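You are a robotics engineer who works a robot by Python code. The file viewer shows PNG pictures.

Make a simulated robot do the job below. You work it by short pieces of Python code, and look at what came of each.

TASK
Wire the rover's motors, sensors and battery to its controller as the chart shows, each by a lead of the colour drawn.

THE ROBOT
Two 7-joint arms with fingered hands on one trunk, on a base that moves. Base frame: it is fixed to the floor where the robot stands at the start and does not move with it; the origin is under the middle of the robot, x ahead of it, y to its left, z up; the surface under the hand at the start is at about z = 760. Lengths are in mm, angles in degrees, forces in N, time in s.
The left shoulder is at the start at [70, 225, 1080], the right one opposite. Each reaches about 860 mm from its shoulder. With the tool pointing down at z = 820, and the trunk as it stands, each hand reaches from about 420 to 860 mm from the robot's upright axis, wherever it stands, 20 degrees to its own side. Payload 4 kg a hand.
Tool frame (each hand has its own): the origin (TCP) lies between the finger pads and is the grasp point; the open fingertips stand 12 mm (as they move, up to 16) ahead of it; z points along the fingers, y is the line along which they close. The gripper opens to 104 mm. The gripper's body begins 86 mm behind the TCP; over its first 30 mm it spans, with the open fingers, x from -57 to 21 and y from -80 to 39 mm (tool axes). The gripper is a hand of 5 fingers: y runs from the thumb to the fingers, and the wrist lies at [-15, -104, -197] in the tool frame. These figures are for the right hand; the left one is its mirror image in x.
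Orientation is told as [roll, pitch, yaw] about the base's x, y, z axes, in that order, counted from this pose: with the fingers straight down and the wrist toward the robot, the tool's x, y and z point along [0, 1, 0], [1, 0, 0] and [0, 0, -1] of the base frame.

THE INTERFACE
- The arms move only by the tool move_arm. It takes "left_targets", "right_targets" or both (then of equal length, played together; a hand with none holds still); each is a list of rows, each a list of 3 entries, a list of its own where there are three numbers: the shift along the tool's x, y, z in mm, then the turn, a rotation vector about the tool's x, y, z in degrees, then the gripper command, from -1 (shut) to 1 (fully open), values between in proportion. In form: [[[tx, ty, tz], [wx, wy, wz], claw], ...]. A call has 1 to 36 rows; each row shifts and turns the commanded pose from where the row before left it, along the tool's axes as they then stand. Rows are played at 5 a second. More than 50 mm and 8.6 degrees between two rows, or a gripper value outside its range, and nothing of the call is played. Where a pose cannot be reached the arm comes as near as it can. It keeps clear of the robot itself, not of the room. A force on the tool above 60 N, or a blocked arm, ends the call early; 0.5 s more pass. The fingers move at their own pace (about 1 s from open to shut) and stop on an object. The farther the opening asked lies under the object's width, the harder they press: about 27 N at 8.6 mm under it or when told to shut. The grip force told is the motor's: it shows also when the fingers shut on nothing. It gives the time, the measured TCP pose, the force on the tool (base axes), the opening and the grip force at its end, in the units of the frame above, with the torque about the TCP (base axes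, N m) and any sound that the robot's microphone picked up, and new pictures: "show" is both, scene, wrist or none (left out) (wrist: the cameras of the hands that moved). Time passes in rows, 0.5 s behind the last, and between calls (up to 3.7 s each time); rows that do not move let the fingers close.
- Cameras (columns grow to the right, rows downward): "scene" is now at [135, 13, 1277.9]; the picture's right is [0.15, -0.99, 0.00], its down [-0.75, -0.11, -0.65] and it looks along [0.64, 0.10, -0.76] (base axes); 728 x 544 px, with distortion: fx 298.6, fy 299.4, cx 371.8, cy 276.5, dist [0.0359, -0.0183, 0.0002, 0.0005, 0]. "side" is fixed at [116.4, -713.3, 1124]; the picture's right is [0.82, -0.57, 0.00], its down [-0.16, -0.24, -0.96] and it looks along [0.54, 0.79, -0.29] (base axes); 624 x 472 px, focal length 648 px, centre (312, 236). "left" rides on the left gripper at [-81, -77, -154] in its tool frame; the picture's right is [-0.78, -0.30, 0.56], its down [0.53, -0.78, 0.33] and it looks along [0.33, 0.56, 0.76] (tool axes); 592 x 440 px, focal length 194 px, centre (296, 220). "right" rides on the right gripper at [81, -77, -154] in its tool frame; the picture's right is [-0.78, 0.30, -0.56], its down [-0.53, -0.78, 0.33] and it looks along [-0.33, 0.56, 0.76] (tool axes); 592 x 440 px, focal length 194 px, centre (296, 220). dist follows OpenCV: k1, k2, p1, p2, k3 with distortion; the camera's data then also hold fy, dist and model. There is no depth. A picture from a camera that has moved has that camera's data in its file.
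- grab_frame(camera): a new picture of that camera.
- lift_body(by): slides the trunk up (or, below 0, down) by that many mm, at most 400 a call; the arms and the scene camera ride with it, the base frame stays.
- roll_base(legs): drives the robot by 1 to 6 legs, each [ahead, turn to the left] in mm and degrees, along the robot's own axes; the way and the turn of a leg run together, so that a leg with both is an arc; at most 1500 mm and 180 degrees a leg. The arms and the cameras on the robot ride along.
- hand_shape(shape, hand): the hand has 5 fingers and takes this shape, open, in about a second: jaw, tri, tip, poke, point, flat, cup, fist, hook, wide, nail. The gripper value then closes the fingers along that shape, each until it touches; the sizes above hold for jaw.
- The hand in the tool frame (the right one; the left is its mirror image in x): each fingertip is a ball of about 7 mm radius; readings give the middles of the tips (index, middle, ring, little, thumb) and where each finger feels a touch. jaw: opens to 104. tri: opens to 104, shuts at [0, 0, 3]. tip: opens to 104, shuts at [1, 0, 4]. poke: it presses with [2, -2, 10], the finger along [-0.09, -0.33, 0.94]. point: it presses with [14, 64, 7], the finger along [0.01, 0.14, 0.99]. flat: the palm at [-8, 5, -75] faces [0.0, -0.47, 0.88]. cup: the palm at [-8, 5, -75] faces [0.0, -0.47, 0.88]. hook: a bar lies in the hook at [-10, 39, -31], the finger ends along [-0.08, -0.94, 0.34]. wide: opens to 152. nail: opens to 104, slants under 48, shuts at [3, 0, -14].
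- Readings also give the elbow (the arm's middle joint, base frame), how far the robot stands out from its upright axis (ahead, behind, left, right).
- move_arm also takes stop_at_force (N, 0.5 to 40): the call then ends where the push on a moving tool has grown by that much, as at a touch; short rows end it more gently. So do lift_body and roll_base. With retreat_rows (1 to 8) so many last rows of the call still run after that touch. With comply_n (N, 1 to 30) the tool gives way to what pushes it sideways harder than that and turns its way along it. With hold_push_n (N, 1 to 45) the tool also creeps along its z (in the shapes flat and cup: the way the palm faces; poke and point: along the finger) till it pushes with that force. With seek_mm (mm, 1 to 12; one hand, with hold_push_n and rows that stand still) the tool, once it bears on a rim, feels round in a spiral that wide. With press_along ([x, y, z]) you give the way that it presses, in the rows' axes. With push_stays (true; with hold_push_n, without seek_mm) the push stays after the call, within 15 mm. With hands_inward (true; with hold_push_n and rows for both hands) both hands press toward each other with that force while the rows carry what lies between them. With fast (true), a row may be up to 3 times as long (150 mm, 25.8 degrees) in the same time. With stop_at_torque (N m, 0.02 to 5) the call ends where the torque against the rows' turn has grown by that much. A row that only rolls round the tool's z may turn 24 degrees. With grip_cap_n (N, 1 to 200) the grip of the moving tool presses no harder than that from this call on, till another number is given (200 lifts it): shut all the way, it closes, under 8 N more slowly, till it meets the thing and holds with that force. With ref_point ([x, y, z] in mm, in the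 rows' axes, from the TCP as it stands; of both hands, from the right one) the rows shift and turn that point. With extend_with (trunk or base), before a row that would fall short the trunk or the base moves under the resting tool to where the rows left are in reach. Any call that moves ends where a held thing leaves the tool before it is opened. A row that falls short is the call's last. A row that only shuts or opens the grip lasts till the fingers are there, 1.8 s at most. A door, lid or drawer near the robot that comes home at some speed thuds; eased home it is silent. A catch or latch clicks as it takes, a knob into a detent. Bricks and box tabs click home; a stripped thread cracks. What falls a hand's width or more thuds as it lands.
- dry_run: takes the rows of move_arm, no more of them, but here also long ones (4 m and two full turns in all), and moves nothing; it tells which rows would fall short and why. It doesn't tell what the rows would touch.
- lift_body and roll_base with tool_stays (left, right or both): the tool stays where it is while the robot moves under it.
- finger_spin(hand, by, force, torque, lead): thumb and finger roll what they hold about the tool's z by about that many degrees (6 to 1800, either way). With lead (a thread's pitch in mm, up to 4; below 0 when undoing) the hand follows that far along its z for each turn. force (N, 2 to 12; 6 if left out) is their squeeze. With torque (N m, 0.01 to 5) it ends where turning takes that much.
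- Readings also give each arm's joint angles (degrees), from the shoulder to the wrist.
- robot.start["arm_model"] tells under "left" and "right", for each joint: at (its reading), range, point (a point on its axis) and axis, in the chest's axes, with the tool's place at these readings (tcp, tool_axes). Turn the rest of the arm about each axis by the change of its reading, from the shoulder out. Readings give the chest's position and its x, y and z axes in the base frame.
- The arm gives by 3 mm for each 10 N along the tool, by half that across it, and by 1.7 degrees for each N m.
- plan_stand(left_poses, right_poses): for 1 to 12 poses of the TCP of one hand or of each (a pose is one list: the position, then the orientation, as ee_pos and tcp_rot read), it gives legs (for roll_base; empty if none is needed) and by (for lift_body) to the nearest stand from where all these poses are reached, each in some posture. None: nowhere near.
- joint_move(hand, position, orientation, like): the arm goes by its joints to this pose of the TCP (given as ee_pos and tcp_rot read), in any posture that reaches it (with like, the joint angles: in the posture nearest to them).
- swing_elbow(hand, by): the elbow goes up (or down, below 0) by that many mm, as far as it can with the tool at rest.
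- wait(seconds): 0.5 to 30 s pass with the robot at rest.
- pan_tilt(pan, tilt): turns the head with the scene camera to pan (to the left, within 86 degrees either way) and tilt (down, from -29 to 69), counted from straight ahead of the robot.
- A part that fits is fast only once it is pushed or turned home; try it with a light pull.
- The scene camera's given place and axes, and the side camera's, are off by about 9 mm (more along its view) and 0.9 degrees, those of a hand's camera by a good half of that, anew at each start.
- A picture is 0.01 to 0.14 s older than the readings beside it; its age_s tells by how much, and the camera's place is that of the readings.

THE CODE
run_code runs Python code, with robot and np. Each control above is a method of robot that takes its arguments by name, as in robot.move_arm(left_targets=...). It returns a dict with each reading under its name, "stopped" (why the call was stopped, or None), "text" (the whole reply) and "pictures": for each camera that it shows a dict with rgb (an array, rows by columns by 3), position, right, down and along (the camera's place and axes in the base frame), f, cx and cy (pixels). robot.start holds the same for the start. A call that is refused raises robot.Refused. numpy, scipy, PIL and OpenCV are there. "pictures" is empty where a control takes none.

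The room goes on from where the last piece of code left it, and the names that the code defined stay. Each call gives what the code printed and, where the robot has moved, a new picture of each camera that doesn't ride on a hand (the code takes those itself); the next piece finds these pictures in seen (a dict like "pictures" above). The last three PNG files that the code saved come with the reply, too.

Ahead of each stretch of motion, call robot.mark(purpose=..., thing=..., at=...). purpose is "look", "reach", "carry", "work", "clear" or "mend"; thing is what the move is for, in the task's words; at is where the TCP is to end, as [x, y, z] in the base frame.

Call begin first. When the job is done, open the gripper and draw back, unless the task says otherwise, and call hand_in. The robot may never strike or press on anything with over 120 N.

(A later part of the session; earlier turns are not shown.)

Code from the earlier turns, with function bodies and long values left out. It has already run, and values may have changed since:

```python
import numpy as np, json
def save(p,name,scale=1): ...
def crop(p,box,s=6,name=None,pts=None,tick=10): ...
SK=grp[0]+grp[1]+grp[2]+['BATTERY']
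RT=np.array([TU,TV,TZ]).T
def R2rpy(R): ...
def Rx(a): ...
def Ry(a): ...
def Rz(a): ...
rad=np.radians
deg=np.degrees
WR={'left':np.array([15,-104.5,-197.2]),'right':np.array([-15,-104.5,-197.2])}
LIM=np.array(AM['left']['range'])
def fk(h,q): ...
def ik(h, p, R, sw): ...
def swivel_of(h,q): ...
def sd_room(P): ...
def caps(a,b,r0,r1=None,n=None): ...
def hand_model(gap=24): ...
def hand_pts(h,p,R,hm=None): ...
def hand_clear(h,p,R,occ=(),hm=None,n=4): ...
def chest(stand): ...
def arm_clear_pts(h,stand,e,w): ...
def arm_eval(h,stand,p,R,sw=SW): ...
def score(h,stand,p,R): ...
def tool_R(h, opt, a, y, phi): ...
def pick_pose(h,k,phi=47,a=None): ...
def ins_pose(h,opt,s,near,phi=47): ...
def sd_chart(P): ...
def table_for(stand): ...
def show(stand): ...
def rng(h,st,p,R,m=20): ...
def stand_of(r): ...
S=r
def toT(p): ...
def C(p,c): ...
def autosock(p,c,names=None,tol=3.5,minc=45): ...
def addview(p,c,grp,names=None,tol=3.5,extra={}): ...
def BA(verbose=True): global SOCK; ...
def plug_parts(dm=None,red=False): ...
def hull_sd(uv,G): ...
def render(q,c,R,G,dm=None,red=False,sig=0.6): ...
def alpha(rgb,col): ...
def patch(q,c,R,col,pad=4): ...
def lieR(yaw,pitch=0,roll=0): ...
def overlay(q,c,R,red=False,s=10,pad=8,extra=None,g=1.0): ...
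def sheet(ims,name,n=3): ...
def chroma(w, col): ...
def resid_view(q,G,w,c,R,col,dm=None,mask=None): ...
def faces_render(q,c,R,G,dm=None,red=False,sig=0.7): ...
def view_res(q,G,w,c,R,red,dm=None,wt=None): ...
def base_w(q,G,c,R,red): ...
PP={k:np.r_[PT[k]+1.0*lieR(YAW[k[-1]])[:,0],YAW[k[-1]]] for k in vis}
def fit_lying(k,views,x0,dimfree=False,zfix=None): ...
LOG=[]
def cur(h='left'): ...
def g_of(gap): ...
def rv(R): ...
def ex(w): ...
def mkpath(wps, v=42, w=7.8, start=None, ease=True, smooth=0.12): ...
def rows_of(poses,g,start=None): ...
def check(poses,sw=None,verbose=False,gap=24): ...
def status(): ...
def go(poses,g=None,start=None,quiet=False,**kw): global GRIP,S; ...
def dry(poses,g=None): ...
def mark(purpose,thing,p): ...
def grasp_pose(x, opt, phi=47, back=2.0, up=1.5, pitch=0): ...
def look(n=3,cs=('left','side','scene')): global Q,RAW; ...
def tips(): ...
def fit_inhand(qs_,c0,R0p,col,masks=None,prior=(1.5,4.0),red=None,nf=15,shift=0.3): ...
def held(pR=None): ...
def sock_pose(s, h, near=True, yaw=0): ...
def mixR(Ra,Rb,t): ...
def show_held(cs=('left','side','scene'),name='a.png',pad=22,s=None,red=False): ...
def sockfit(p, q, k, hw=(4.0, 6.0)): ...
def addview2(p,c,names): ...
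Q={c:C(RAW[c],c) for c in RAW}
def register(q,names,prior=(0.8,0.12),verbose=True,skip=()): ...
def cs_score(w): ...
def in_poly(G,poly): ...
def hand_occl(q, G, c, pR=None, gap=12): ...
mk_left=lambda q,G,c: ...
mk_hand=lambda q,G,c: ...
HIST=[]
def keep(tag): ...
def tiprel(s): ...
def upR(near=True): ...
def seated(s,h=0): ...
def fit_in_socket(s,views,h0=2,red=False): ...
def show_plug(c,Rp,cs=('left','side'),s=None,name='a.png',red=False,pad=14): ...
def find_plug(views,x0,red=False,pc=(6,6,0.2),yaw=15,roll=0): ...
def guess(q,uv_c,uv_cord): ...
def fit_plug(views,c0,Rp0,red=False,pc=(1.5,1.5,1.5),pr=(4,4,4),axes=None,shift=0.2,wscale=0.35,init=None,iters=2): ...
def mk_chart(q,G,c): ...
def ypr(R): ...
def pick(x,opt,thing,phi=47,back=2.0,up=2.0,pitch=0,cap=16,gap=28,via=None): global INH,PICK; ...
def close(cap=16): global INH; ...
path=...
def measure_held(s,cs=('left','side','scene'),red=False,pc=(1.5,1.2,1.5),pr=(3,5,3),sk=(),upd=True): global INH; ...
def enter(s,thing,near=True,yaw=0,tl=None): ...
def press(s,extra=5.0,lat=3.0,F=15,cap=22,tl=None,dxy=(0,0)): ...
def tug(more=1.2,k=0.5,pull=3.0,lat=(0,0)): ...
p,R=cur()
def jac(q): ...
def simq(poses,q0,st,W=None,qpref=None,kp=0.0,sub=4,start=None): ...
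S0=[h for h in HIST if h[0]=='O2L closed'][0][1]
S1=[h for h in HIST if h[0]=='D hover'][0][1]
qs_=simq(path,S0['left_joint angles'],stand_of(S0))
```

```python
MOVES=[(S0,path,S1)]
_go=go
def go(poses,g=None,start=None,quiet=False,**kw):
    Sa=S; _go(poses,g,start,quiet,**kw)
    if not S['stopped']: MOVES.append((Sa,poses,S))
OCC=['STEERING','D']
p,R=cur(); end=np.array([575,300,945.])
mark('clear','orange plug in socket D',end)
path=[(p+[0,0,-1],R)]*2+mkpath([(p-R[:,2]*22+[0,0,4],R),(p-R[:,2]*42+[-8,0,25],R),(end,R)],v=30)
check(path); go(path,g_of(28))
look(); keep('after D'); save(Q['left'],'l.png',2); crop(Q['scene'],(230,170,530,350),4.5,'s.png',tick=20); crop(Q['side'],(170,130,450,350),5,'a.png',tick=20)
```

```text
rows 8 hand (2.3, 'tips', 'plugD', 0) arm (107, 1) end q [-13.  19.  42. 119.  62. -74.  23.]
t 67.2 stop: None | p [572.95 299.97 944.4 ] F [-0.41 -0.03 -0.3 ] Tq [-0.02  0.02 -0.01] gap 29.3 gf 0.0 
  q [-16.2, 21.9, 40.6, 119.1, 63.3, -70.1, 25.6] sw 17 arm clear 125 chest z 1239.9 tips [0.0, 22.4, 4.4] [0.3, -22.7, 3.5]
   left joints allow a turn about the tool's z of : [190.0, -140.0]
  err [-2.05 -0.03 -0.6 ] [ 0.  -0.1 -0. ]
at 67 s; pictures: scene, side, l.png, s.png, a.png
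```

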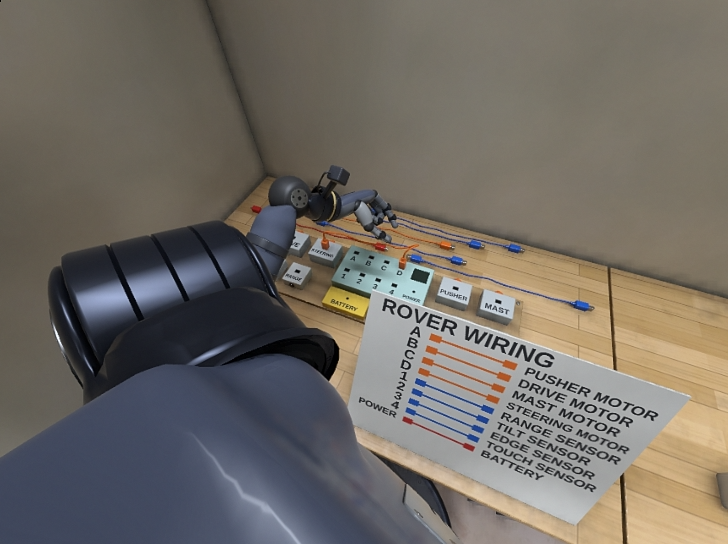

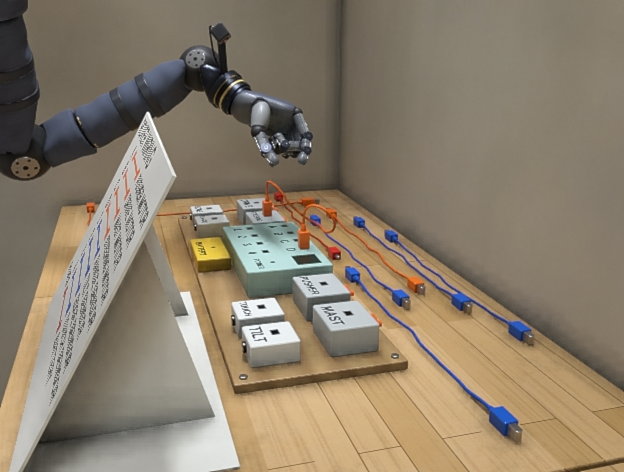

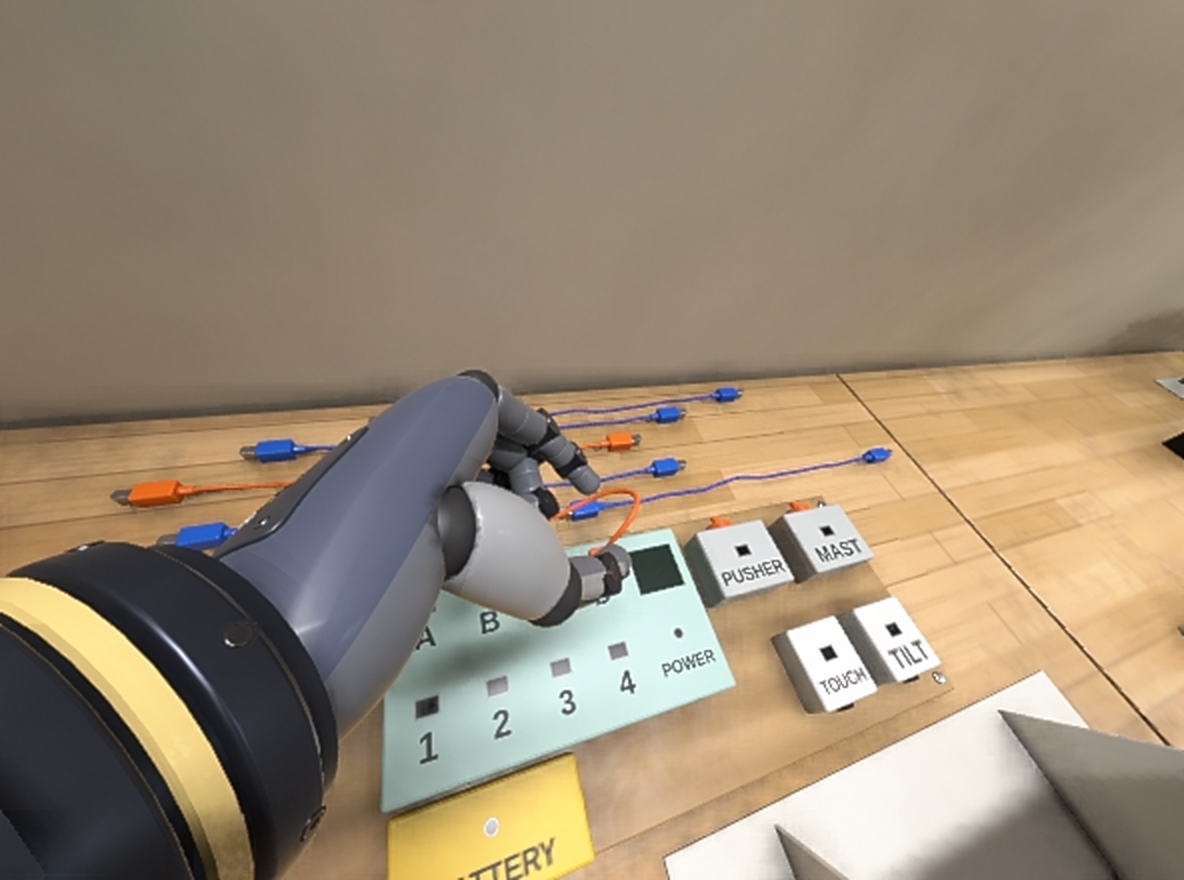

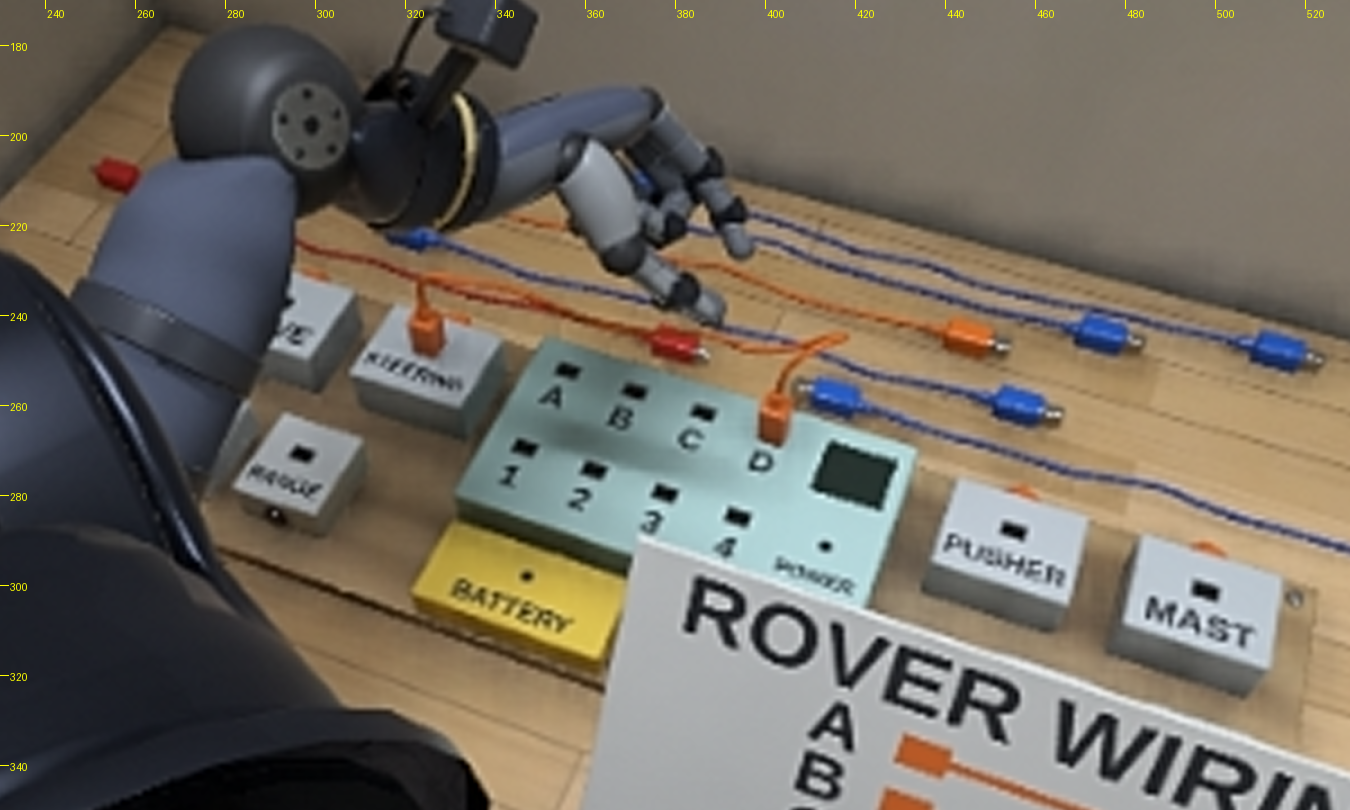

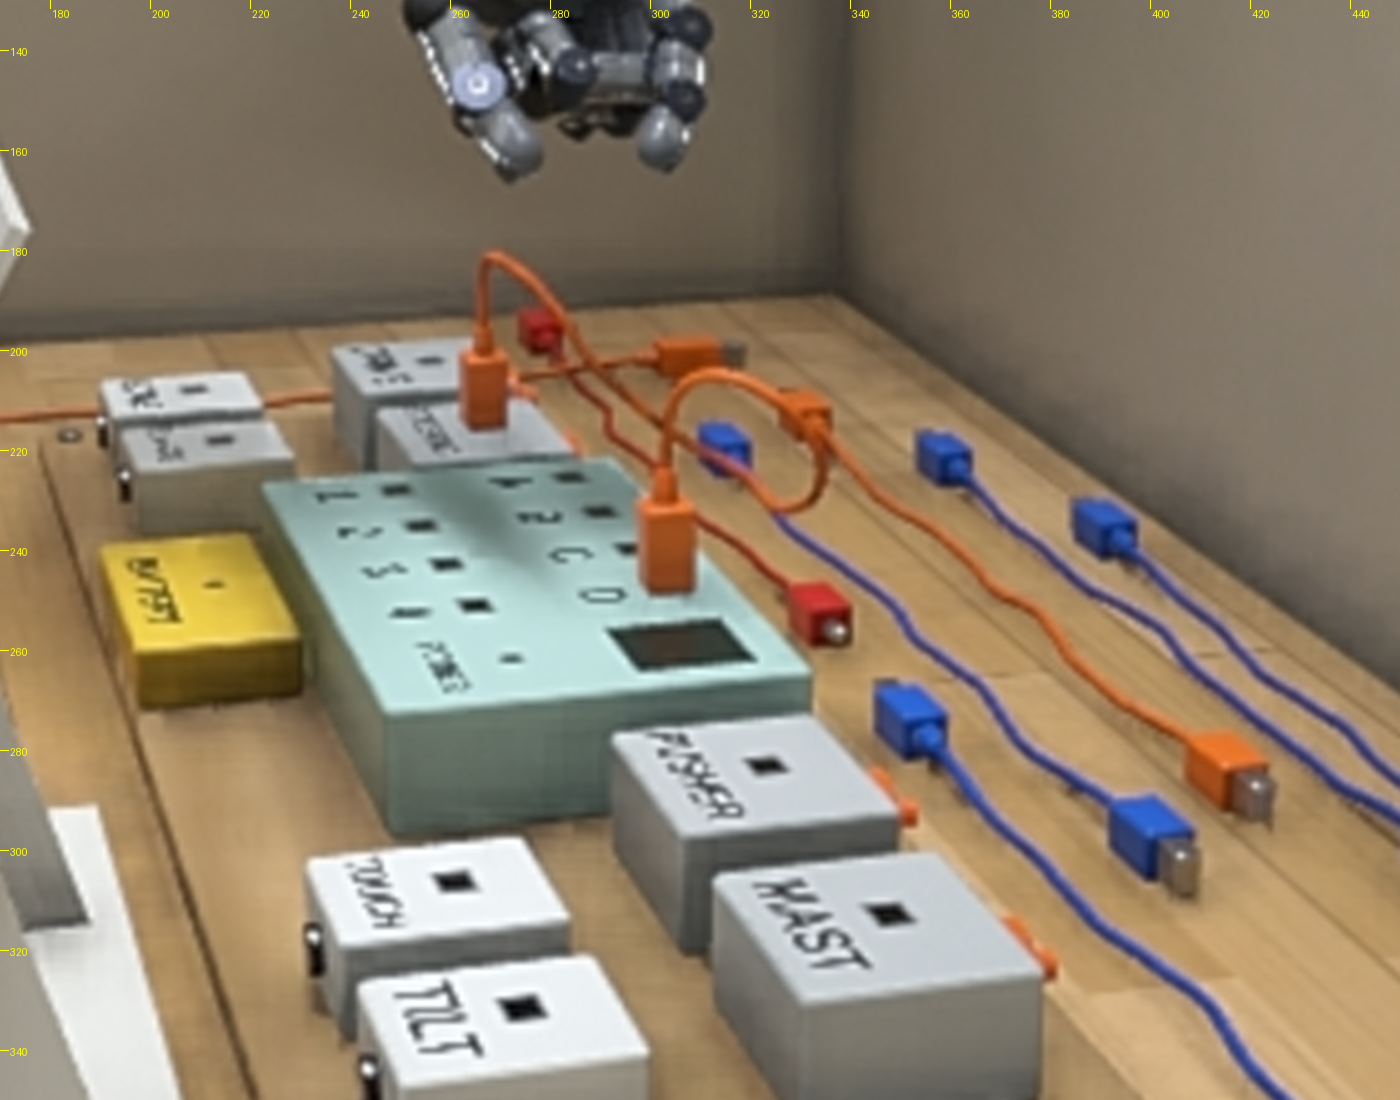

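```python
def sweep(p,R,st=None,sws=np.arange(30,151,10.),qref=None):
    st=st or stand_of(S); o=arm_eval('left',st,p,R,rad(sws))
    if o is None: print('out of reach'); return
    Q_,jm,d,b=o
    for i,s in enumerate(sws): print(f'  sw {s:.0f} room {d[i]:.0f} body {b[i]:.0f}',Q_[i,0].round(),Q_[i,1,4:].round())
pg,Rg=grasp_pose(PP['B4R'],2,up=2); print('B4R',pg); sweep(pg,Rg)
print('hover'); sweep(pg+[0,0,50],Rg,sws=np.arange(50,131,20.))
INH=(np.array([-1,-1.3,6.3]),Rg.T@lieR(PP['B4R'][3]))
pi,Ri=sock_pose('TOUCH',0,False); print('TOUCH',pi,hand_clear('left',pi,Ri,OCC)); sweep(pi,Ri,sws=np.arange(10,131,20.))
pl,Rl=grasp_pose(PP['B4L'],1,phi=51,up=2); print('B4L',hand_clear('left',pl,Rl,OCC)); sweep(pl,Rl,sws=np.arange(30,131,20.))
```

```text
B4R [ 668.4  -162.26  771.41]
  sw 30 room -54 body 29 [ 38.   1. -35.  44.   1. -25.  83.] [-179.   25.  -97.]
  sw 40 room -46 body 36 [ 40.   4. -44.  44.   2. -25.  92.] [-178.   25.  -88.]
  sw 50 room -45 body 43 [ 43.   6. -54.  44.   3. -25. 101.] [-177.   25.  -79.]
  sw 60 room -31 body 49 [ 46.   8. -64.  44.   4. -25. 110.] [-176.   25.  -70.]
  sw 70 room -16 body 54 [ 50.  10. -73.  44.   4. -25. 120.] [-176.   25.  -60.]
  sw 80 room -0 body 58 [ 53.  10. -83.  44.   5. -24. 129.] [-175.   24.  -51.]
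  sw 90 room 15 body 62 [ 57.  10. -93.  44.   6. -24. 139.] [-174.   24.  -41.]
  sw 100 room 28 body 64 [  61.   10. -103.   44.    6.  -24.  148.] [-174.   24.  -32.]
  sw 110 room 35 body 65 [  64.    9. -113.   44.    6.  -23.  158.] [-174.   23.  -22.]
  sw 120 room 40 body 65 [  68.    7. -123.   44.    6.  -23.  168.] [-174.   23.  -12.]
  sw 130 room 43 body 64 [  71.    5. -133.   44.    6.  -22.  178.] [-174.   22.   -2.]
  sw 140 room 44 body 63 [  73.    2. -142.   44.    6.  -22. -172.] [-174.   22.    8.]
  sw 150 room 43 body 60 [  75.   -1. -151.   44.    5.  -21. -161.] [-175.   21.   19.]
hover
  sw 50 room -38 body 51 [ 43.  11. -53.  57.   7. -35.  98.] [-173.   35.  -82.]
  sw 70 room 2 body 65 [ 52.  15. -72.  57.  10. -33. 115.] [-170.   33.  -65.]
  sw 90 room 39 body 74 [ 61.  16. -93.  57.  12. -31. 133.] [-168.   31.  -47.]
  sw 110 room 46 body 77 [  71.   14. -113.   57.   13.  -29.  152.] [-167.   29.  -28.]
  sw 130 room 56 body 75 [  79.    9. -132.   57.   13.  -27.  173.] [-167.   27.   -7.]
TOUCH [483.53  97.75 818.93] [(-2.1, 'cam', 'plugD'), (10.1, 'tips', 'TOUCH_m'), (17.2, 'fingers', 'TOUCH_m'), (28.9, 'cam', 'ctl')]
  sw 10 room 14 body 46 [  13.   14.    5.   85.   70. -115. -156.] [-110.  115.   24.]
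  sw 30 room 55 body 75 [  14.   27.  -10.   85.   86. -101. -153.] [-94. 101.  27.]
  sw 50 room 80 body 100 [  19.   39.  -29.   85.  100.  -88. -154.] [-80.  88.  26.]
  sw 70 room 100 body 117 [  31.   49.  -52.   85.  115.  -74. -158.] [-65.  74.  22.]
  sw 90 room 116 body 127 [  50.   54.  -83.   85.  133.  -63. -166.] [-47.  63.  14.]
  sw 110 room 123 body 128 [  72.   52. -115.   85.  154.  -55. -179.] [-26.  55.   1.]
  sw 130 room 115 body 122 [  87.   44. -142.   85.  179.  -51.  164.] [ -1.  51. -16.]
B4L [(7.3, 'tips', 'board'), (8.9, 'fingers', 'board'), (10.4, 'fingers', 'table'), (10.9, 'cam', 'MAST_m')]
  sw 30 room 7 body 56 [ 19.  19. -23.  79. -27. -87.  33.] [ 153.   87. -147.]
  sw 50 room 37 body 79 [ 26.  30. -42.  79. -12. -91.  46.] [ 168.   91. -134.]
  sw 70 room 54 body 97 [ 38.  37. -64.  79.   3. -92.  59.] [-177.   92. -121.]
  sw 90 room 74 body 107 [ 53.  40. -89.  79.  19. -90.  71.] [-161.   90. -109.]
  sw 110 room 95 body 109 [  69.   37. -115.   79.   33.  -84.   83.] [-147.   84.  -97.]
  sw 130 room 80 body 104 [  81.   30. -137.   79.   47.  -76.   93.] [-133.   76.  -87.]
at 67 s; pictures: none, as the robot has not moved
```

```python
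def qfor(p,R,sw,br=0,st=None):
    st=st or stand_of(S); c,Rc=chest(st); return ik('left',Rc.T@(p-c),Rc.T@R,np.array([rad(sw)]))[0][0,br]
def qpose(q,st=None):
    st=st or stand_of(S); c,Rc=chest(st); p,R,sh,e,w=fk('left',q); return c+Rc@p,Rc@R
def qcheck(qs,verbose=True):
    st=stand_of(S); wa=wh=(1e9,)
    for i,q in enumerate(qs):
        _,_,sh,e,w=fk('left',q); p,R=qpose(q); d,b=arm_clear_pts('left',st,e[None],w); hc=hand_clear('left',p,R,OCC,None,1)[0]
        if verbose: print(i,p.round(),'sw',round(deg(swivel_of('left',q))),np.round(q),'room',round(d[0]),'body',round(b[0]),hc)
        wa=min(wa,(round(d[0]),i)); wh=min(wh,hc+(i,))
    print('arm',wa,'hand',wh)
def qlin(a,b,n=11): return np.linspace(np.array(a,float),np.array(b,float),n)
pg,Rg=grasp_pose(PP['B4R'],2,phi=43,up=2); print(hand_clear('left',pg,Rg))
ph=pg+[0,10,60]; qh=qfor(ph,Rg,112); q0=np.array(S['left_joint angles'])
qcheck(qlin(q0,qh))
p,R=cur(); q1=qfor(p,R,95); print(q1); qcheck(qlin(q1,qh))
```

```text
[(3.2, 'curled', 'table'), (10.6, 'fingers', 'table'), (22.4, 'palm', 'table'), (28.8, 'flange', 'MAST_m')]
0 [573. 300. 946.] sw 17 [-16.  22.  41. 119.  63. -70.  26.] room 125 body 70 (92.7, 'tips', 'plugD')
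1 [596. 204. 929.] sw 16 [ -7.  21.  25. 113.  57. -66.  39.] room 89 body 67 (64.0, 'curled', 'plugD')
2 [604. 106. 919.] sw 17 [  1.  21.   9. 108.  52. -62.  53.] room 42 body 64 (82.0, 'curled', 'ctl')
3 [597.  14. 913.] sw 22 [ 10.  20.  -6. 102.  46. -58.  67.] room 11 body 60 (73.3, 'curled', 'MAST_m')
4 [579. -66. 905.] sw 29 [ 19.  20. -22.  96.  40. -54.  81.] room -4 body 58 (63.7, 'curled', 'MAST_m')
5 [ 558. -128.  892.] sw 39 [ 28.  19. -37.  90.  34. -49.  95.] room -8 body 58 (66.6, 'palm', 'MAST_m')
6 [ 543. -170.  874.] sw 51 [ 37.  19. -53.  84.  28. -45. 109.] room -13 body 61 (67.8, 'wrist', 'chart')
7 [ 542. -191.  852.] sw 64 [ 45.  18. -68.  79.  22. -41. 122.] room -13 body 66 (61.8, 'wrist', 'chart')
8 [ 562. -193.  833.] sw 79 [ 54.  18. -84.  73.  16. -37. 136.] room 15 body 72 (53.5, 'curled', 'table')
9 [ 605. -180.  823.] sw 96 [  63.   18. -100.   67.   10.  -33.  150.] room 45 body 78 (49.0, 'curled', 'table')
10 [ 668. -152.  831.] sw 112 [  72.   17. -115.   61.    5.  -29.  164.] room 45 body 83 (63.2, 'curled', 'table')
arm (-13, 6) hand (49.0, 'curled', 'table', 9)
[-85.98  74.23  52.61 118.85  43.68  -6.06  90.22]
0 [573. 300. 944.] sw 95 [-86.  74.  53. 119.  44.  -6.  90.] room 142 body 153 (91.0, 'tips', 'plugD')
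1 [584. 349. 901.] sw 91 [-70.  69.  36. 113.  40.  -8.  98.] room 140 body 148 (68.9, 'palm', 'plugSTEERING')
2 [580. 363. 845.] sw 86 [-54.  63.  19. 107.  36. -11. 105.] room 148 body 142 (6.3, 'palm', 'plugSTEERING')
3 [570. 334. 785.] sw 79 [-39.  57.   2. 102.  32. -13. 112.] room 112 body 133 (-38.1, 'curled', 'ctl')
4 [558. 266. 735.] sw 72 [-23.  51. -15.  96.  28. -15. 120.] room 63 body 123 (-46.3, 'palm', 'ctl')
5 [546. 173. 704.] sw 66 [ -7.  46. -31.  90.  24. -17. 127.] room 31 body 112 (-47.1, 'palm', 'ctl')
6 [536.  74. 695.] sw 64 [  9.  40. -48.  84.  20. -20. 134.] room 21 body 99 (-46.6, 'palm', 'table')
7 [533. -14. 702.] sw 69 [ 25.  34. -65.  79.  16. -22. 142.] room 23 body 87 (-48.1, 'flange', 'TOUCH_m')
8 [549. -80. 723.] sw 79 [ 40.  28. -82.  73.  12. -24. 149.] room 25 body 81 (-42.0, 'palm', 'table')
9 [ 593. -124.  761.] sw 94 [ 56.  23. -98.  67.   8. -26. 157.] room 32 body 81 (-18.3, 'curled', 'table')
10 [ 668. -152.  831.] sw 112 [  72.   17. -115.   61.    5.  -29.  164.] room 45 body 83 (63.2, 'curled', 'table')
arm (21, 6) hand (-48.1, 'flange', 'TOUCH_m', 7)
at 67 s; pictures: none, as the robot has not moved
```

```python
SWF=np.arange(-20,161,5.)
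def band(poses,br=0,m=25,step=1):
    st=stand_of(S)
    for i,(p,R) in list(enumerate(poses))[::step]:
        o=arm_eval('left',st,p,R,rad(SWF))
        if o is None: print(i,p.round(),'out of reach'); continue
        Q_,jm,d,b=o
        print(f'{i:2d}',p.round(),''.join(('#' if dd<5 else '+' if dd<m else 'b' if bb<0 else 'j' if j<2 else '.') for dd,bb,j in zip(d,b,jm[:,br])),'hand',hand_clear('left',p,R,OCC,None,1)[0],'q6@60/110',Q_[16,br,5].round(),Q_[26,br,5].round())
    print(' '*20+''.join(f'{int(s):<4d}' for s in SWF[::4]))
p,R=cur()
path=mkpath([(np.array([650,150,935.]),mixR(R,Rg,0.4)),(np.array([675,-20,900.]),mixR(R,Rg,0.8)),(ph,Rg)])
band(path)
```

```text
0 [586. 281. 944.] +.....................jjjjjjjjjjjjjjj hand (88.4, 'tips', 'plugD') q6@60/110 -34.0 -11.0
 1 [609. 245. 943.] #+......................jjjjjjjjjjjjj hand (88.3, 'tips', 'plugD') q6@60/110 -35.0 -14.0
 2 [629. 208. 940.] ##+.......................jjjjjjjjjjj hand (94.5, 'curled', 'plugD') q6@60/110 -35.0 -17.0
 3 [644. 171. 937.] ###+.......................jjjjjjjjjj hand (102.9, 'curled', 'plugD') q6@60/110 -36.0 -20.0
 4 [654. 133. 933.] ####++.....................jjjjjjjjjj hand (120.9, 'tips', 'PUSHER_m') q6@60/110 -38.0 -23.0
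 5 [662.  93. 927.] ######++...................jjjjjjjjjj hand (117.8, 'tips', 'PUSHER_m') q6@60/110 -39.0 -26.0
 6 [669.  52. 919.] #######++...................jjjjjjjjj hand (112.8, 'tips', 'MAST_m') q6@60/110 -40.0 -28.0
 7 [674.  12. 909.] #########++.................jj.jjjjjj hand (105.9, 'tips', 'MAST_m') q6@60/110 -40.0 -30.0
 8 [675. -27. 898.] ##########++................jjj.jjjjj hand (99.4, 'tips', 'MAST_m') q6@60/110 -40.0 -31.0
 9 [675. -64. 883.] ###########+++..............jjj.jjjjj hand (98.9, 'curled', 'MAST_m') q6@60/110 -39.0 -31.0
10 [ 674. -101.  864.] ###############++...........jjj..jjjj hand (90.7, 'curled', 'MAST_m') q6@60/110 -36.0 -31.0
11 [ 671. -136.  842.] ##################++........jjj..jjjj hand (73.8, 'curled', 'table') q6@60/110 -33.0 -30.0
12 [ 668. -152.  831.] ###################++.......jjjj.jjjj hand (63.2, 'curled', 'table') q6@60/110 -32.0 -29.0
                    -20 0   20  40  60  80  100 120 140 160
at 67 s; pictures: none, as the robot has not moved
```

```python
def elbow_z(sw,pR=None):
    p,R=pR or cur(); st=stand_of(S); c,Rc=chest(st); return ik('left',Rc.T@(p-c),Rc.T@R,np.array([rad(sw)]))[1][0,2]+st[3]
def swing(sw):
    global S
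    now=deg(swivel_of('left',S['left_joint angles'])); by=elbow_z(sw)-elbow_z(now); print('swing by',by)
    S=robot.swing_elbow(hand='left',by=float(by)); LOG.append(S); status()
mark('reach','blue lead for the touch sensor: its right plug',pg)
swing(75)
```

```text
swing by 196.26751143275771
t 68.9 stop: None | p [575.03 300.35 945.  ] F [-0.92  0.22 -0.1 ] Tq [-0.   -0.02 -0.02] gap 29.3 gf 0.1 
  q [-55.2, 62.2, 34.5, 118.6, 72.7, -21.2, 51.3] sw 76 arm clear 145 chest z 1241.5 tips [0.0, 22.4, 4.4] [0.3, -22.7, 3.5]
at 69 s; pictures: scene, side
```

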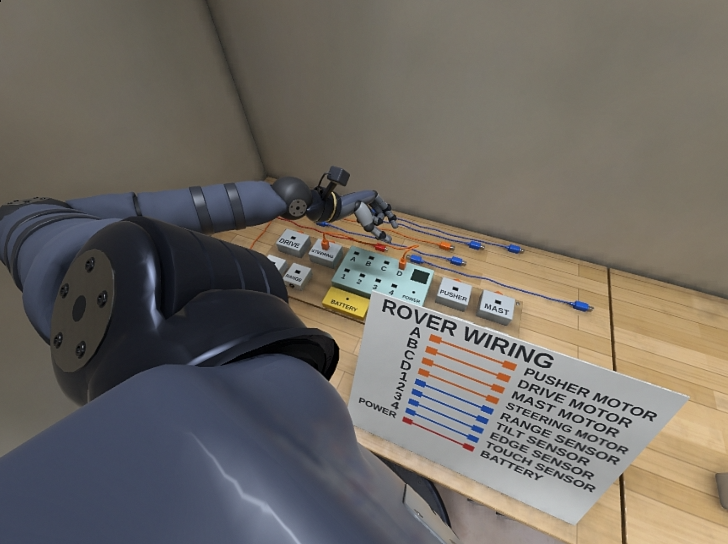

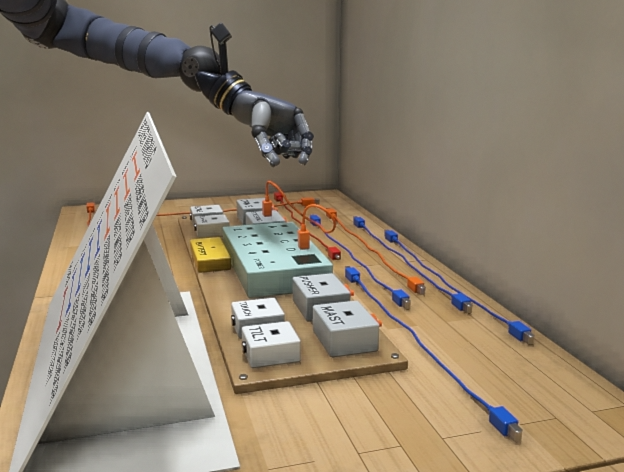

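```python
p,R=cur()
path=mkpath([(np.array([645,170,935.]),mixR(R,Rg,0.4)),(np.array([669,52,919.]),mixR(R,Rg,0.7))])
qs_=simq(path,S['left_joint angles'],stand_of(S)); print([round(deg(swivel_of('left',q))) for q in qs_])
go(path)
```

```text
[75, 72, 67, 60, 54, 49, 45, 43]
t 71.0 stop: None | p [668.65  50.97 919.6 ] F [-0.47 -0.16  0.  ] Tq [ 0.04 -0.02  0.  ] gap 29.3 gf 0.1 
  q [18.3, 36.3, -20.9, 99.8, 30.7, -46.6, 72.5] sw 42 arm clear 51 chest z 1240.1 tips [0.0, 22.4, 4.4] [0.3, -22.7, 3.5]
   left joints allow a turn about the tool's z of : [30.0, -140.0]
  err [-0.35 -1.03  0.6 ] [-0.16 -0.15 -0.  ]
at 71 s; pictures: scene, side
```

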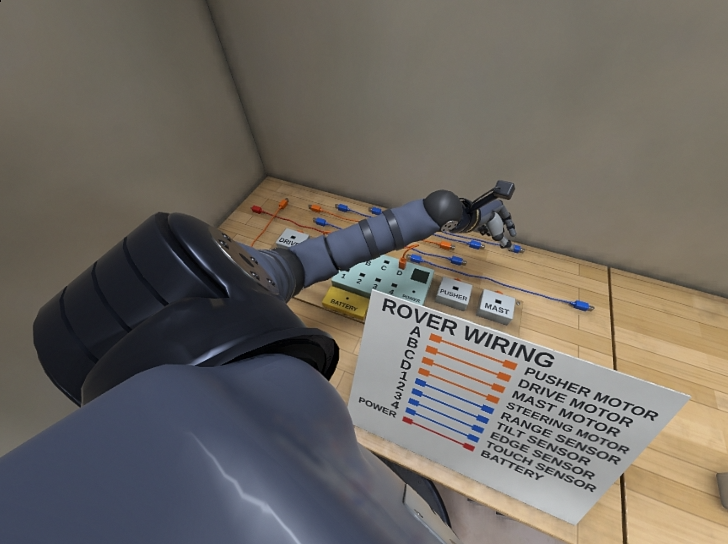

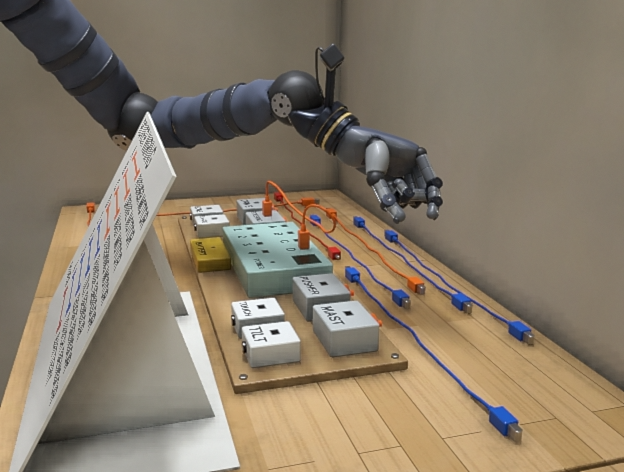

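```python
def sim(poses,q0=None,verbose=False,step=1):
    q0=S['left_joint angles'] if q0 is None else q0; st=stand_of(S); qs=simq(poses,q0,st); rows=[]
    for i,(q,(p,R)) in enumerate(zip(qs,poses)):
        _,_,sh,e,w=fk('left',q); d,b=arm_clear_pts('left',st,e[None],w); jm=np.minimum(q-LIM[:,0],LIM[:,1]-q); hc=hand_clear('left',p,R,OCC,None,1)[0]
        rows.append((d[0],b[0],jm.min(),jm.argmin()+1,hc))
        if verbose and (i%step==0 or i==len(poses)-1): print(i,p.round(),'sw',round(deg(swivel_of('left',q))),q.round(),'room',round(d[0]),'body',round(b[0]),hc)
    i=np.argmin([r_[0] for r_ in rows]); j=np.argmin([r_[2] for r_ in rows]); k=np.argmin([r_[4][0] for r_ in rows])
    print(f'n={len(poses)} room {rows[i][0]:.0f}@{i} body {min(r_[1] for r_ in rows):.0f} joint {rows[j][2]:.0f}(j{rows[j][3]})@{j} hand {rows[k][4]}@{k} max dq {np.abs(np.diff(np.r_[[q0],qs],axis=0)).max():.0f} end sw {deg(swivel_of("left",qs[-1])):.0f}',qs[-1].round())
    return qs
p,R=cur()
path=mkpath([(np.array([674,-70,885.]),mixR(R,Rg,0.6)),(ph,Rg)]); down=mkpath([(pg,Rg)],start=(ph,Rg),v=20)
for sw in (90,100,110,115):
    print(sw,end=' '); qs=sim(path+down,qfor(p,R,sw))
qg=qs[-1]
INH=(np.array([-1,-1.3,6.3]),Rg.T@lieR(PP['B4R'][3]))
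pi,Ri=sock_pose('TOUCH',0,False); print('TOUCH',pi,hand_clear('left',pi,Ri,OCC)); pv,_=sock_pose('TOUCH',24,False)
print(deg(rv(Rg.T@Ri)))
def rollR(Ra,Rb,t,sgn):
    # turn from Ra to Rb mainly about tool z, in the given sense
    za,zb=Ra[:,2],Rb[:,2]; ax=np.cross(za,zb); sw_=ax/np.linalg.norm(ax)*np.arccos(np.clip(za@zb,-1,1)) if np.linalg.norm(ax)>1e-6 else np.zeros(3)
    M=(ex(sw_)@Ra).T@Rb; a=np.arctan2(M[1,0],M[0,0]); a=a%(2*np.pi) if sgn>0 else -((-a)%(2*np.pi))
    return ex(sw_*t)@Ra@Rz(np.array(a*t))
for sgn in (1,-1):
    Rm=rollR(Rg,Ri,0.5,sgn); print(sgn,'wrist offset mid',Rm@WR['left'],'plug axis mid',Rm@INH[1][:,0])
```

```text
90 n=12 room -6@11 body 58 joint 34(j2)@11 hand (3.2, 'curled', 'table')@11 max dq 9 end sw 79 [ 52.  11. -82.  44.  -3. -21. 138.]
100 n=12 room 17@11 body 63 joint 17(j7)@11 hand (3.2, 'curled', 'table')@11 max dq 9 end sw 95 [ 58.  11. -98.  44.  -4. -21. 155.]
110 n=12 room 33@11 body 65 joint 1(j7)@11 hand (3.2, 'curled', 'table')@11 max dq 9 end sw 110 [  63.    9. -114.   44.   -5.  -22.  171.]
115 n=12 room 37@11 body 65 joint -7(j7)@11 hand (3.2, 'curled', 'table')@11 max dq 9 end sw 118 [  66.    8. -121.   44.   -5.  -22.  179.]
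TOUCH [483.53  97.39 819.19] [(9.0, 'cam', 'plugD'), (10.2, 'tips', 'TOUCH_m'), (18.0, 'fingers', 'TOUCH_m'), (34.3, 'tips', 'PUSHER_m')]
[  -6.24    1.79 -178.74]
1 wrist offset mid [ 11.94 213.52  65.56] plug axis mid [-0.67 -0.53 -0.52]
-1 wrist offset mid [-16.01  65.32 213.33] plug axis mid [ 0.69 -0.51 -0.52]
at 71 s; pictures: none, as the robot has not moved
```

```python
def Rdown(yaw,lean=0,leandir=90,):
    # tool pointing down, tool y at 'yaw' in the table plane; then leaned so that the hand's body goes toward 'leandir'
    y=np.array([np.cos(rad(yaw)),np.sin(rad(yaw)),0]); z=np.array([0,0,-1.]); R=np.array([np.cross(y,z),y,z]).T
    d=np.array([np.cos(rad(leandir)),np.sin(rad(leandir)),0]); return ex(np.cross([0,0,1.],d)*rad(lean))@R
qs=sim(path+down,qfor(p,R,104)); qg=qs[-1]
def far_path(pg,Rg,pv,Ri,mid,lean=20):
    return mkpath([(pg+[0,10,40],Rg),(pg*0.5+mid*0.5+[10,0,35],Rdown(-30,lean+10)),(mid,Rdown(-90,lean)),(pv*0.7+mid*0.3+[0,0,25],Rdown(-150,lean+10)),(pv+[0,0,15],Ri),(pv,Ri)],start=(pg,Rg),v=35,w=7.5)
for lean in (10,25):
    cp=far_path(pg,Rg,pv,Ri,np.array([590,10,895.]),lean); qs=sim(cp,qg,verbose=True,step=2)
```

```text
n=12 room 26@11 body 64 joint 11(j7)@11 hand (3.2, 'curled', 'table')@11 max dq 9 end sw 101 [  60.   10. -105.   44.   -5.  -21.  161.]
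0 [ 668. -158.  792.] sw 103 [  63.   14. -106.   51.   -1.  -25.  159.] room 40 body 72 (24.2, 'curled', 'table')
2 [ 666. -136.  832.] sw 111 [  73.   20. -114.   65.    8.  -27.  150.] room 49 body 87 (72.3, 'curled', 'table')
4 [ 654. -108.  853.] sw 120 [  82.   24. -124.   75.   13.  -28.  140.] room 57 body 96 (94.8, 'fingers', 'table')
6 [641. -79. 867.] sw 128 [  91.   24. -133.   83.   16.  -27.  131.] room 68 body 99 (80.7, 'tips', 'MAST_m')
8 [630. -56. 877.] sw 128 [  94.   29. -135.   87.    8.  -19.  125.] room 75 body 104 (67.7, 'tips', 'MAST_m')
10 [619. -34. 885.] sw 127 [  96.   34. -136.   88.   -1.   -9.  119.] room 91 body 110 (65.1, 'tips', 'MAST_m')
12 [607. -14. 892.] sw 124 [  97.   38. -135.   89.   -8.    2.  112.] room 99 body 114 (69.9, 'tips', 'MAST_m')
14 [594.   5. 895.] sw 122 [  97.   40. -134.   88.  -15.   13.  104.] room 104 body 117 (73.5, 'tips', 'MAST_m')
16 [579.  22. 895.] sw 117 [  94.   44. -128.   88.  -19.   23.   93.] room 114 body 122 (73.0, 'tips', 'MAST_m')
18 [560.  38. 893.] sw 113 [  91.   47. -124.   88.  -22.   32.   81.] room 121 body 124 (70.8, 'tips', 'MAST_m')
20 [540.  53. 890.] sw 111 [  89.   48. -121.   88.  -25.   41.   70.] room 124 body 126 (67.9, 'tips', 'MAST_m')
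22 [522.  66. 886.] sw 111 [  87.   48. -120.   87.  -28.   49.   59.] room 124 body 126 (65.3, 'tips', 'MAST_m')
24 [507.  78. 881.] sw 109 [  85.   51. -118.   89.  -31.   53.   46.] room 127 body 128 (63.9, 'tips', 'PUSHER_m')
26 [491.  91. 874.] sw 107 [  81.   54. -115.   92.  -33.   54.   31.] room 127 body 131 (62.9, 'tips', 'TOUCH_m')
28 [484.  97. 858.] sw 106 [  76.   55. -112.   91.  -34.   56.   14.] room 126 body 132 (47.7, 'cam', 'plugD')
29 [484.  97. 843.] sw 106 [  74.   54. -112.   89.  -33.   56.   12.] room 125 body 130 (32.5, 'cam', 'plugD')
n=30 room 40@0 body 72 joint 11(j3)@10 hand (24.2, 'curled', 'table')@0 max dq 9 end sw 106 [  74.   54. -112.   89.  -33.   56.   12.]
0 [ 668. -158.  792.] sw 103 [  63.   14. -106.   51.   -1.  -25.  159.] room 39 body 72 (24.0, 'curled', 'table')
2 [ 664. -133.  835.] sw 107 [  70.   22. -110.   66.   -1.  -27.  154.] room 57 body 89 (73.1, 'curled', 'table')
4 [648. -95. 859.] sw 109 [  75.   31. -114.   79.   -8.  -26.  148.] room 82 body 103 (88.6, 'curled', 'MAST_m')
6 [634. -66. 872.] sw 110 [  77.   37. -115.   85.  -18.  -21.  143.] room 98 body 112 (71.7, 'tips', 'MAST_m')
8 [623. -43. 882.] sw 105 [  74.   44. -110.   87.  -33.  -11.  140.] room 114 body 119 (62.7, 'tips', 'MAST_m')
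10 [612. -22. 889.] sw 96 [ 67.  49. -97.  88. -46.   3. 133.] room 119 body 123 (63.7, 'tips', 'MAST_m')
12 [600.  -3. 894.] sw 88 [ 60.  51. -85.  87. -48.  17. 119.] room 122 body 124 (68.0, 'tips', 'MAST_m')
14 [586.  14. 895.] sw 85 [ 56.  52. -78.  87. -48.  29. 105.] room 125 body 125 (69.2, 'tips', 'MAST_m')
16 [569.  30. 894.] sw 81 [ 52.  53. -72.  86. -45.  39.  88.] room 127 body 126 (67.9, 'tips', 'MAST_m')
18 [550.  45. 891.] sw 80 [ 50.  53. -70.  86. -44.  49.  74.] room 128 body 126 (65.9, 'tips', 'MAST_m')
20 [531.  59. 888.] sw 80 [ 49.  54. -69.  86. -46.  57.  62.] room 128 body 126 (63.5, 'tips', 'MAST_m')
22 [514.  73. 883.] sw 80 [ 49.  54. -69.  86. -48.  64.  52.] room 127 body 126 (63.1, 'tips', 'MAST_m')
24 [494.  89. 876.] sw 81 [ 48.  56. -69.  90. -52.  67.  40.] room 122 body 129 (62.8, 'tips', 'PUSHER_m')
26 [484.  97. 858.] sw 81 [ 46.  56. -70.  91. -57.  69.  28.] room 115 body 128 (47.6, 'cam', 'plugD')
27 [484.  97. 843.] sw 82 [ 45.  55. -70.  89. -57.  68.  26.] room 112 body 127 (32.5, 'cam', 'plugD')
n=28 room 39@0 body 72 joint 13(j7)@0 hand (24.0, 'curled', 'table')@0 max dq 9 end sw 82 [ 45.  55. -70.  89. -57.  68.  26.]
at 71 s; pictures: none, as the robot has not moved
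```

```python
swing(105)
p,R=cur(); path=mkpath([(np.array([674,-70,885.]),mixR(R,Rg,0.6)),(ph,Rg)]); sim(path+down)
go(path)
look(); keep('B4R hover'); Q['left'],_=register(Q['left'],SK)
x=find_plug([(Q['left'],None),(Q['side'],None)],PP['B4R']); print(x,PP['B4R'])
show_plug(x[:3],lieR(x[3]),pad=20)
```

```text
swing by 211.2177373700938
t 73.5 stop: None | p [668.49  51.13 919.7 ] F [-0.6   0.54  0.8 ] Tq [0.01 0.01 0.  ] gap 29.3 gf 0.2 
  q [79.6, 56.8, -112.2, 99.8, 3.8, -28.3, 152.2] sw 104 arm clear 125 chest z 1241.0 tips [0.0, 22.4, 4.4] [0.3, -22.7, 3.5]
n=12 room 26@11 body 64 joint 10(j7)@11 hand (3.2, 'curled', 'table')@11 max dq 9 end sw 101 [  60.   10. -105.   44.   -5.  -21.  162.]
t 75.4 stop: None | p [ 671.18 -149.9   830.2 ] F [ 0.41 -0.28  0.2 ] Tq [0. 0. 0.] gap 29.3 gf 0.1 
  q [63.4, 19.4, -98.3, 60.9, 5.3, -29.2, 146.6] sw 96 arm clear 48 chest z 1241.1 tips [0.0, 22.4, 4.4] [0.3, -22.7, 3.5]
   left joints allow a turn about the tool's z of : [30.0, -80.0]
  err [ 2.78  2.2  -1.05] [ 0.11 -0.3   0.17]
no sockets
[ 668.23 -165.83  767.53  -86.88] [ 668.52 -166.51  767.    -88.38]
at 75 s; pictures: scene, side, a.png
```

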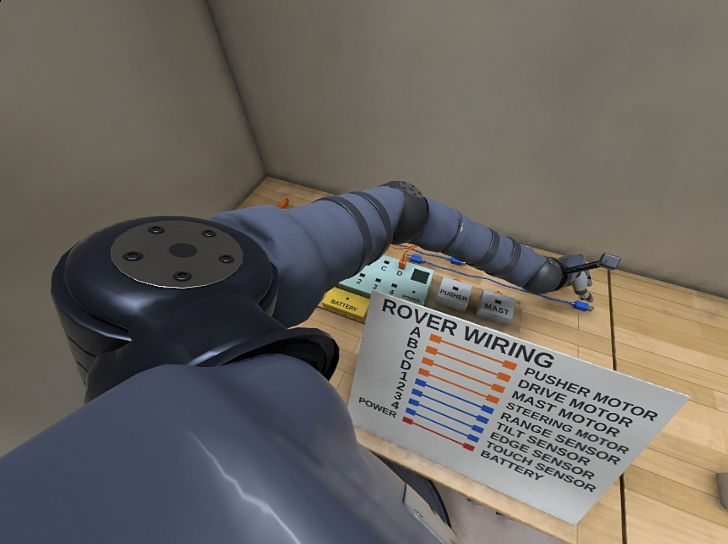

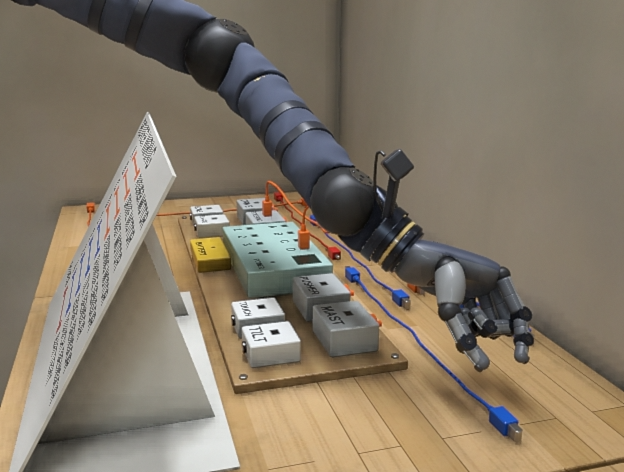

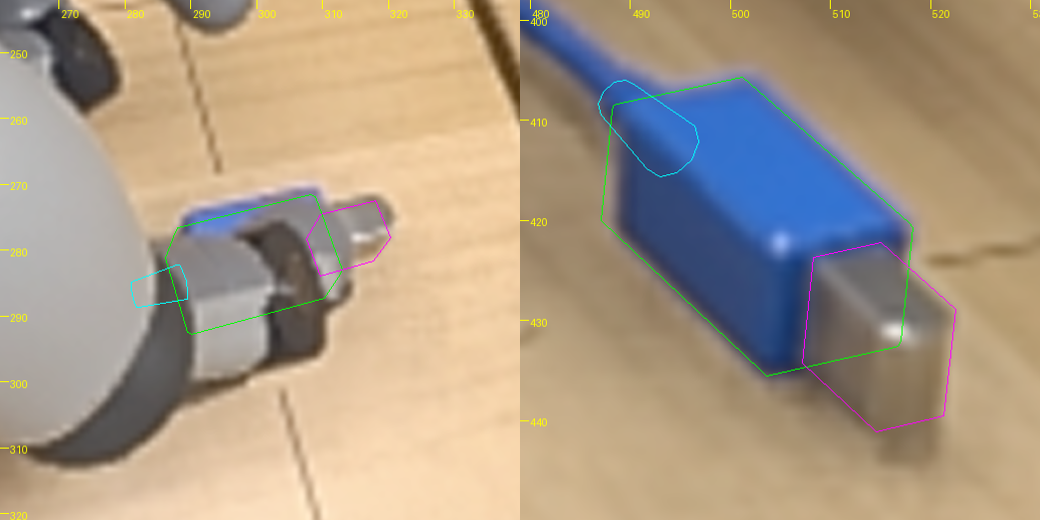

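```python
x=np.array([668.4,-166.2,767,-87.8])
qs=sim(mkpath([grasp_pose(x,2,43,up=2)],v=20))
if swivel_of('left',qs[-1])<rad(92): swing(104); sim(mkpath([grasp_pose(x,2,43,up=2)],v=20))
pick(x,2,'blue lead for the touch sensor: its right plug',phi=43,up=2.5)
look(); e=[[t] for t in tips()[[0,4]]]
sheet([overlay(Q[k],x[:3],lieR(x[3]),pad=22,extra=e,g=1.2) for k in ('left','side')],'a.png')
```

```text
n=5 room 12@4 body 61 joint 20(j7)@4 hand (3.2, 'curled', 'table')@4 max dq 5 end sw 91 [ 56.  11. -95.  44.  -4. -22. 152.]
swing by 18.342450860431654
t 76.3 stop: None | p [ 671.56 -150.09  830.2 ] F [-1.17 -0.29 -0.8 ] Tq [0.01 0.01 0.01] gap 29.3 gf 0.0 
  q [66.9, 18.7, -105.2, 60.9, 4.7, -29.0, 153.9] sw 102 arm clear 46 chest z 1240.8 tips [0.0, 22.4, 4.4] [0.3, -22.7, 3.5]
n=5 room 22@4 body 63 joint 13(j7)@4 hand (3.2, 'curled', 'table')@4 max dq 5 end sw 98 [  59.   11. -102.   44.   -5.  -22.  159.]
[(3.7, 'curled', 'table'), (11.1, 'fingers', 'table'), (22.9, 'palm', 'table'), (29.4, 'flange', 'MAST_m')]
above: err [-1.5   0.6   0.35] None
t 78.4 stop: None | p [ 666.82 -162.42  772.4 ] F [-0.7  -0.13  1.9 ] Tq [-0.03  0.04 -0.04] gap 29.4 gf 0.1 
  q [55.4, 11.3, -91.5, 44.9, -4.1, -22.3, 148.0] sw 88 arm clear 7 chest z 1239.4 tips [0.0, 22.4, 4.4] [0.3, -22.7, 3.5]
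   left_touch : [None, None, None, None, [4.7, -24.2, 12.0]]
   left joints allow a turn about the tool's z of : [10.0, -60.0]
  err [-0.81 -0.87  0.65] [ 0.   -0.1  -0.01]
at 78 s; pictures: scene, side, a.png
```

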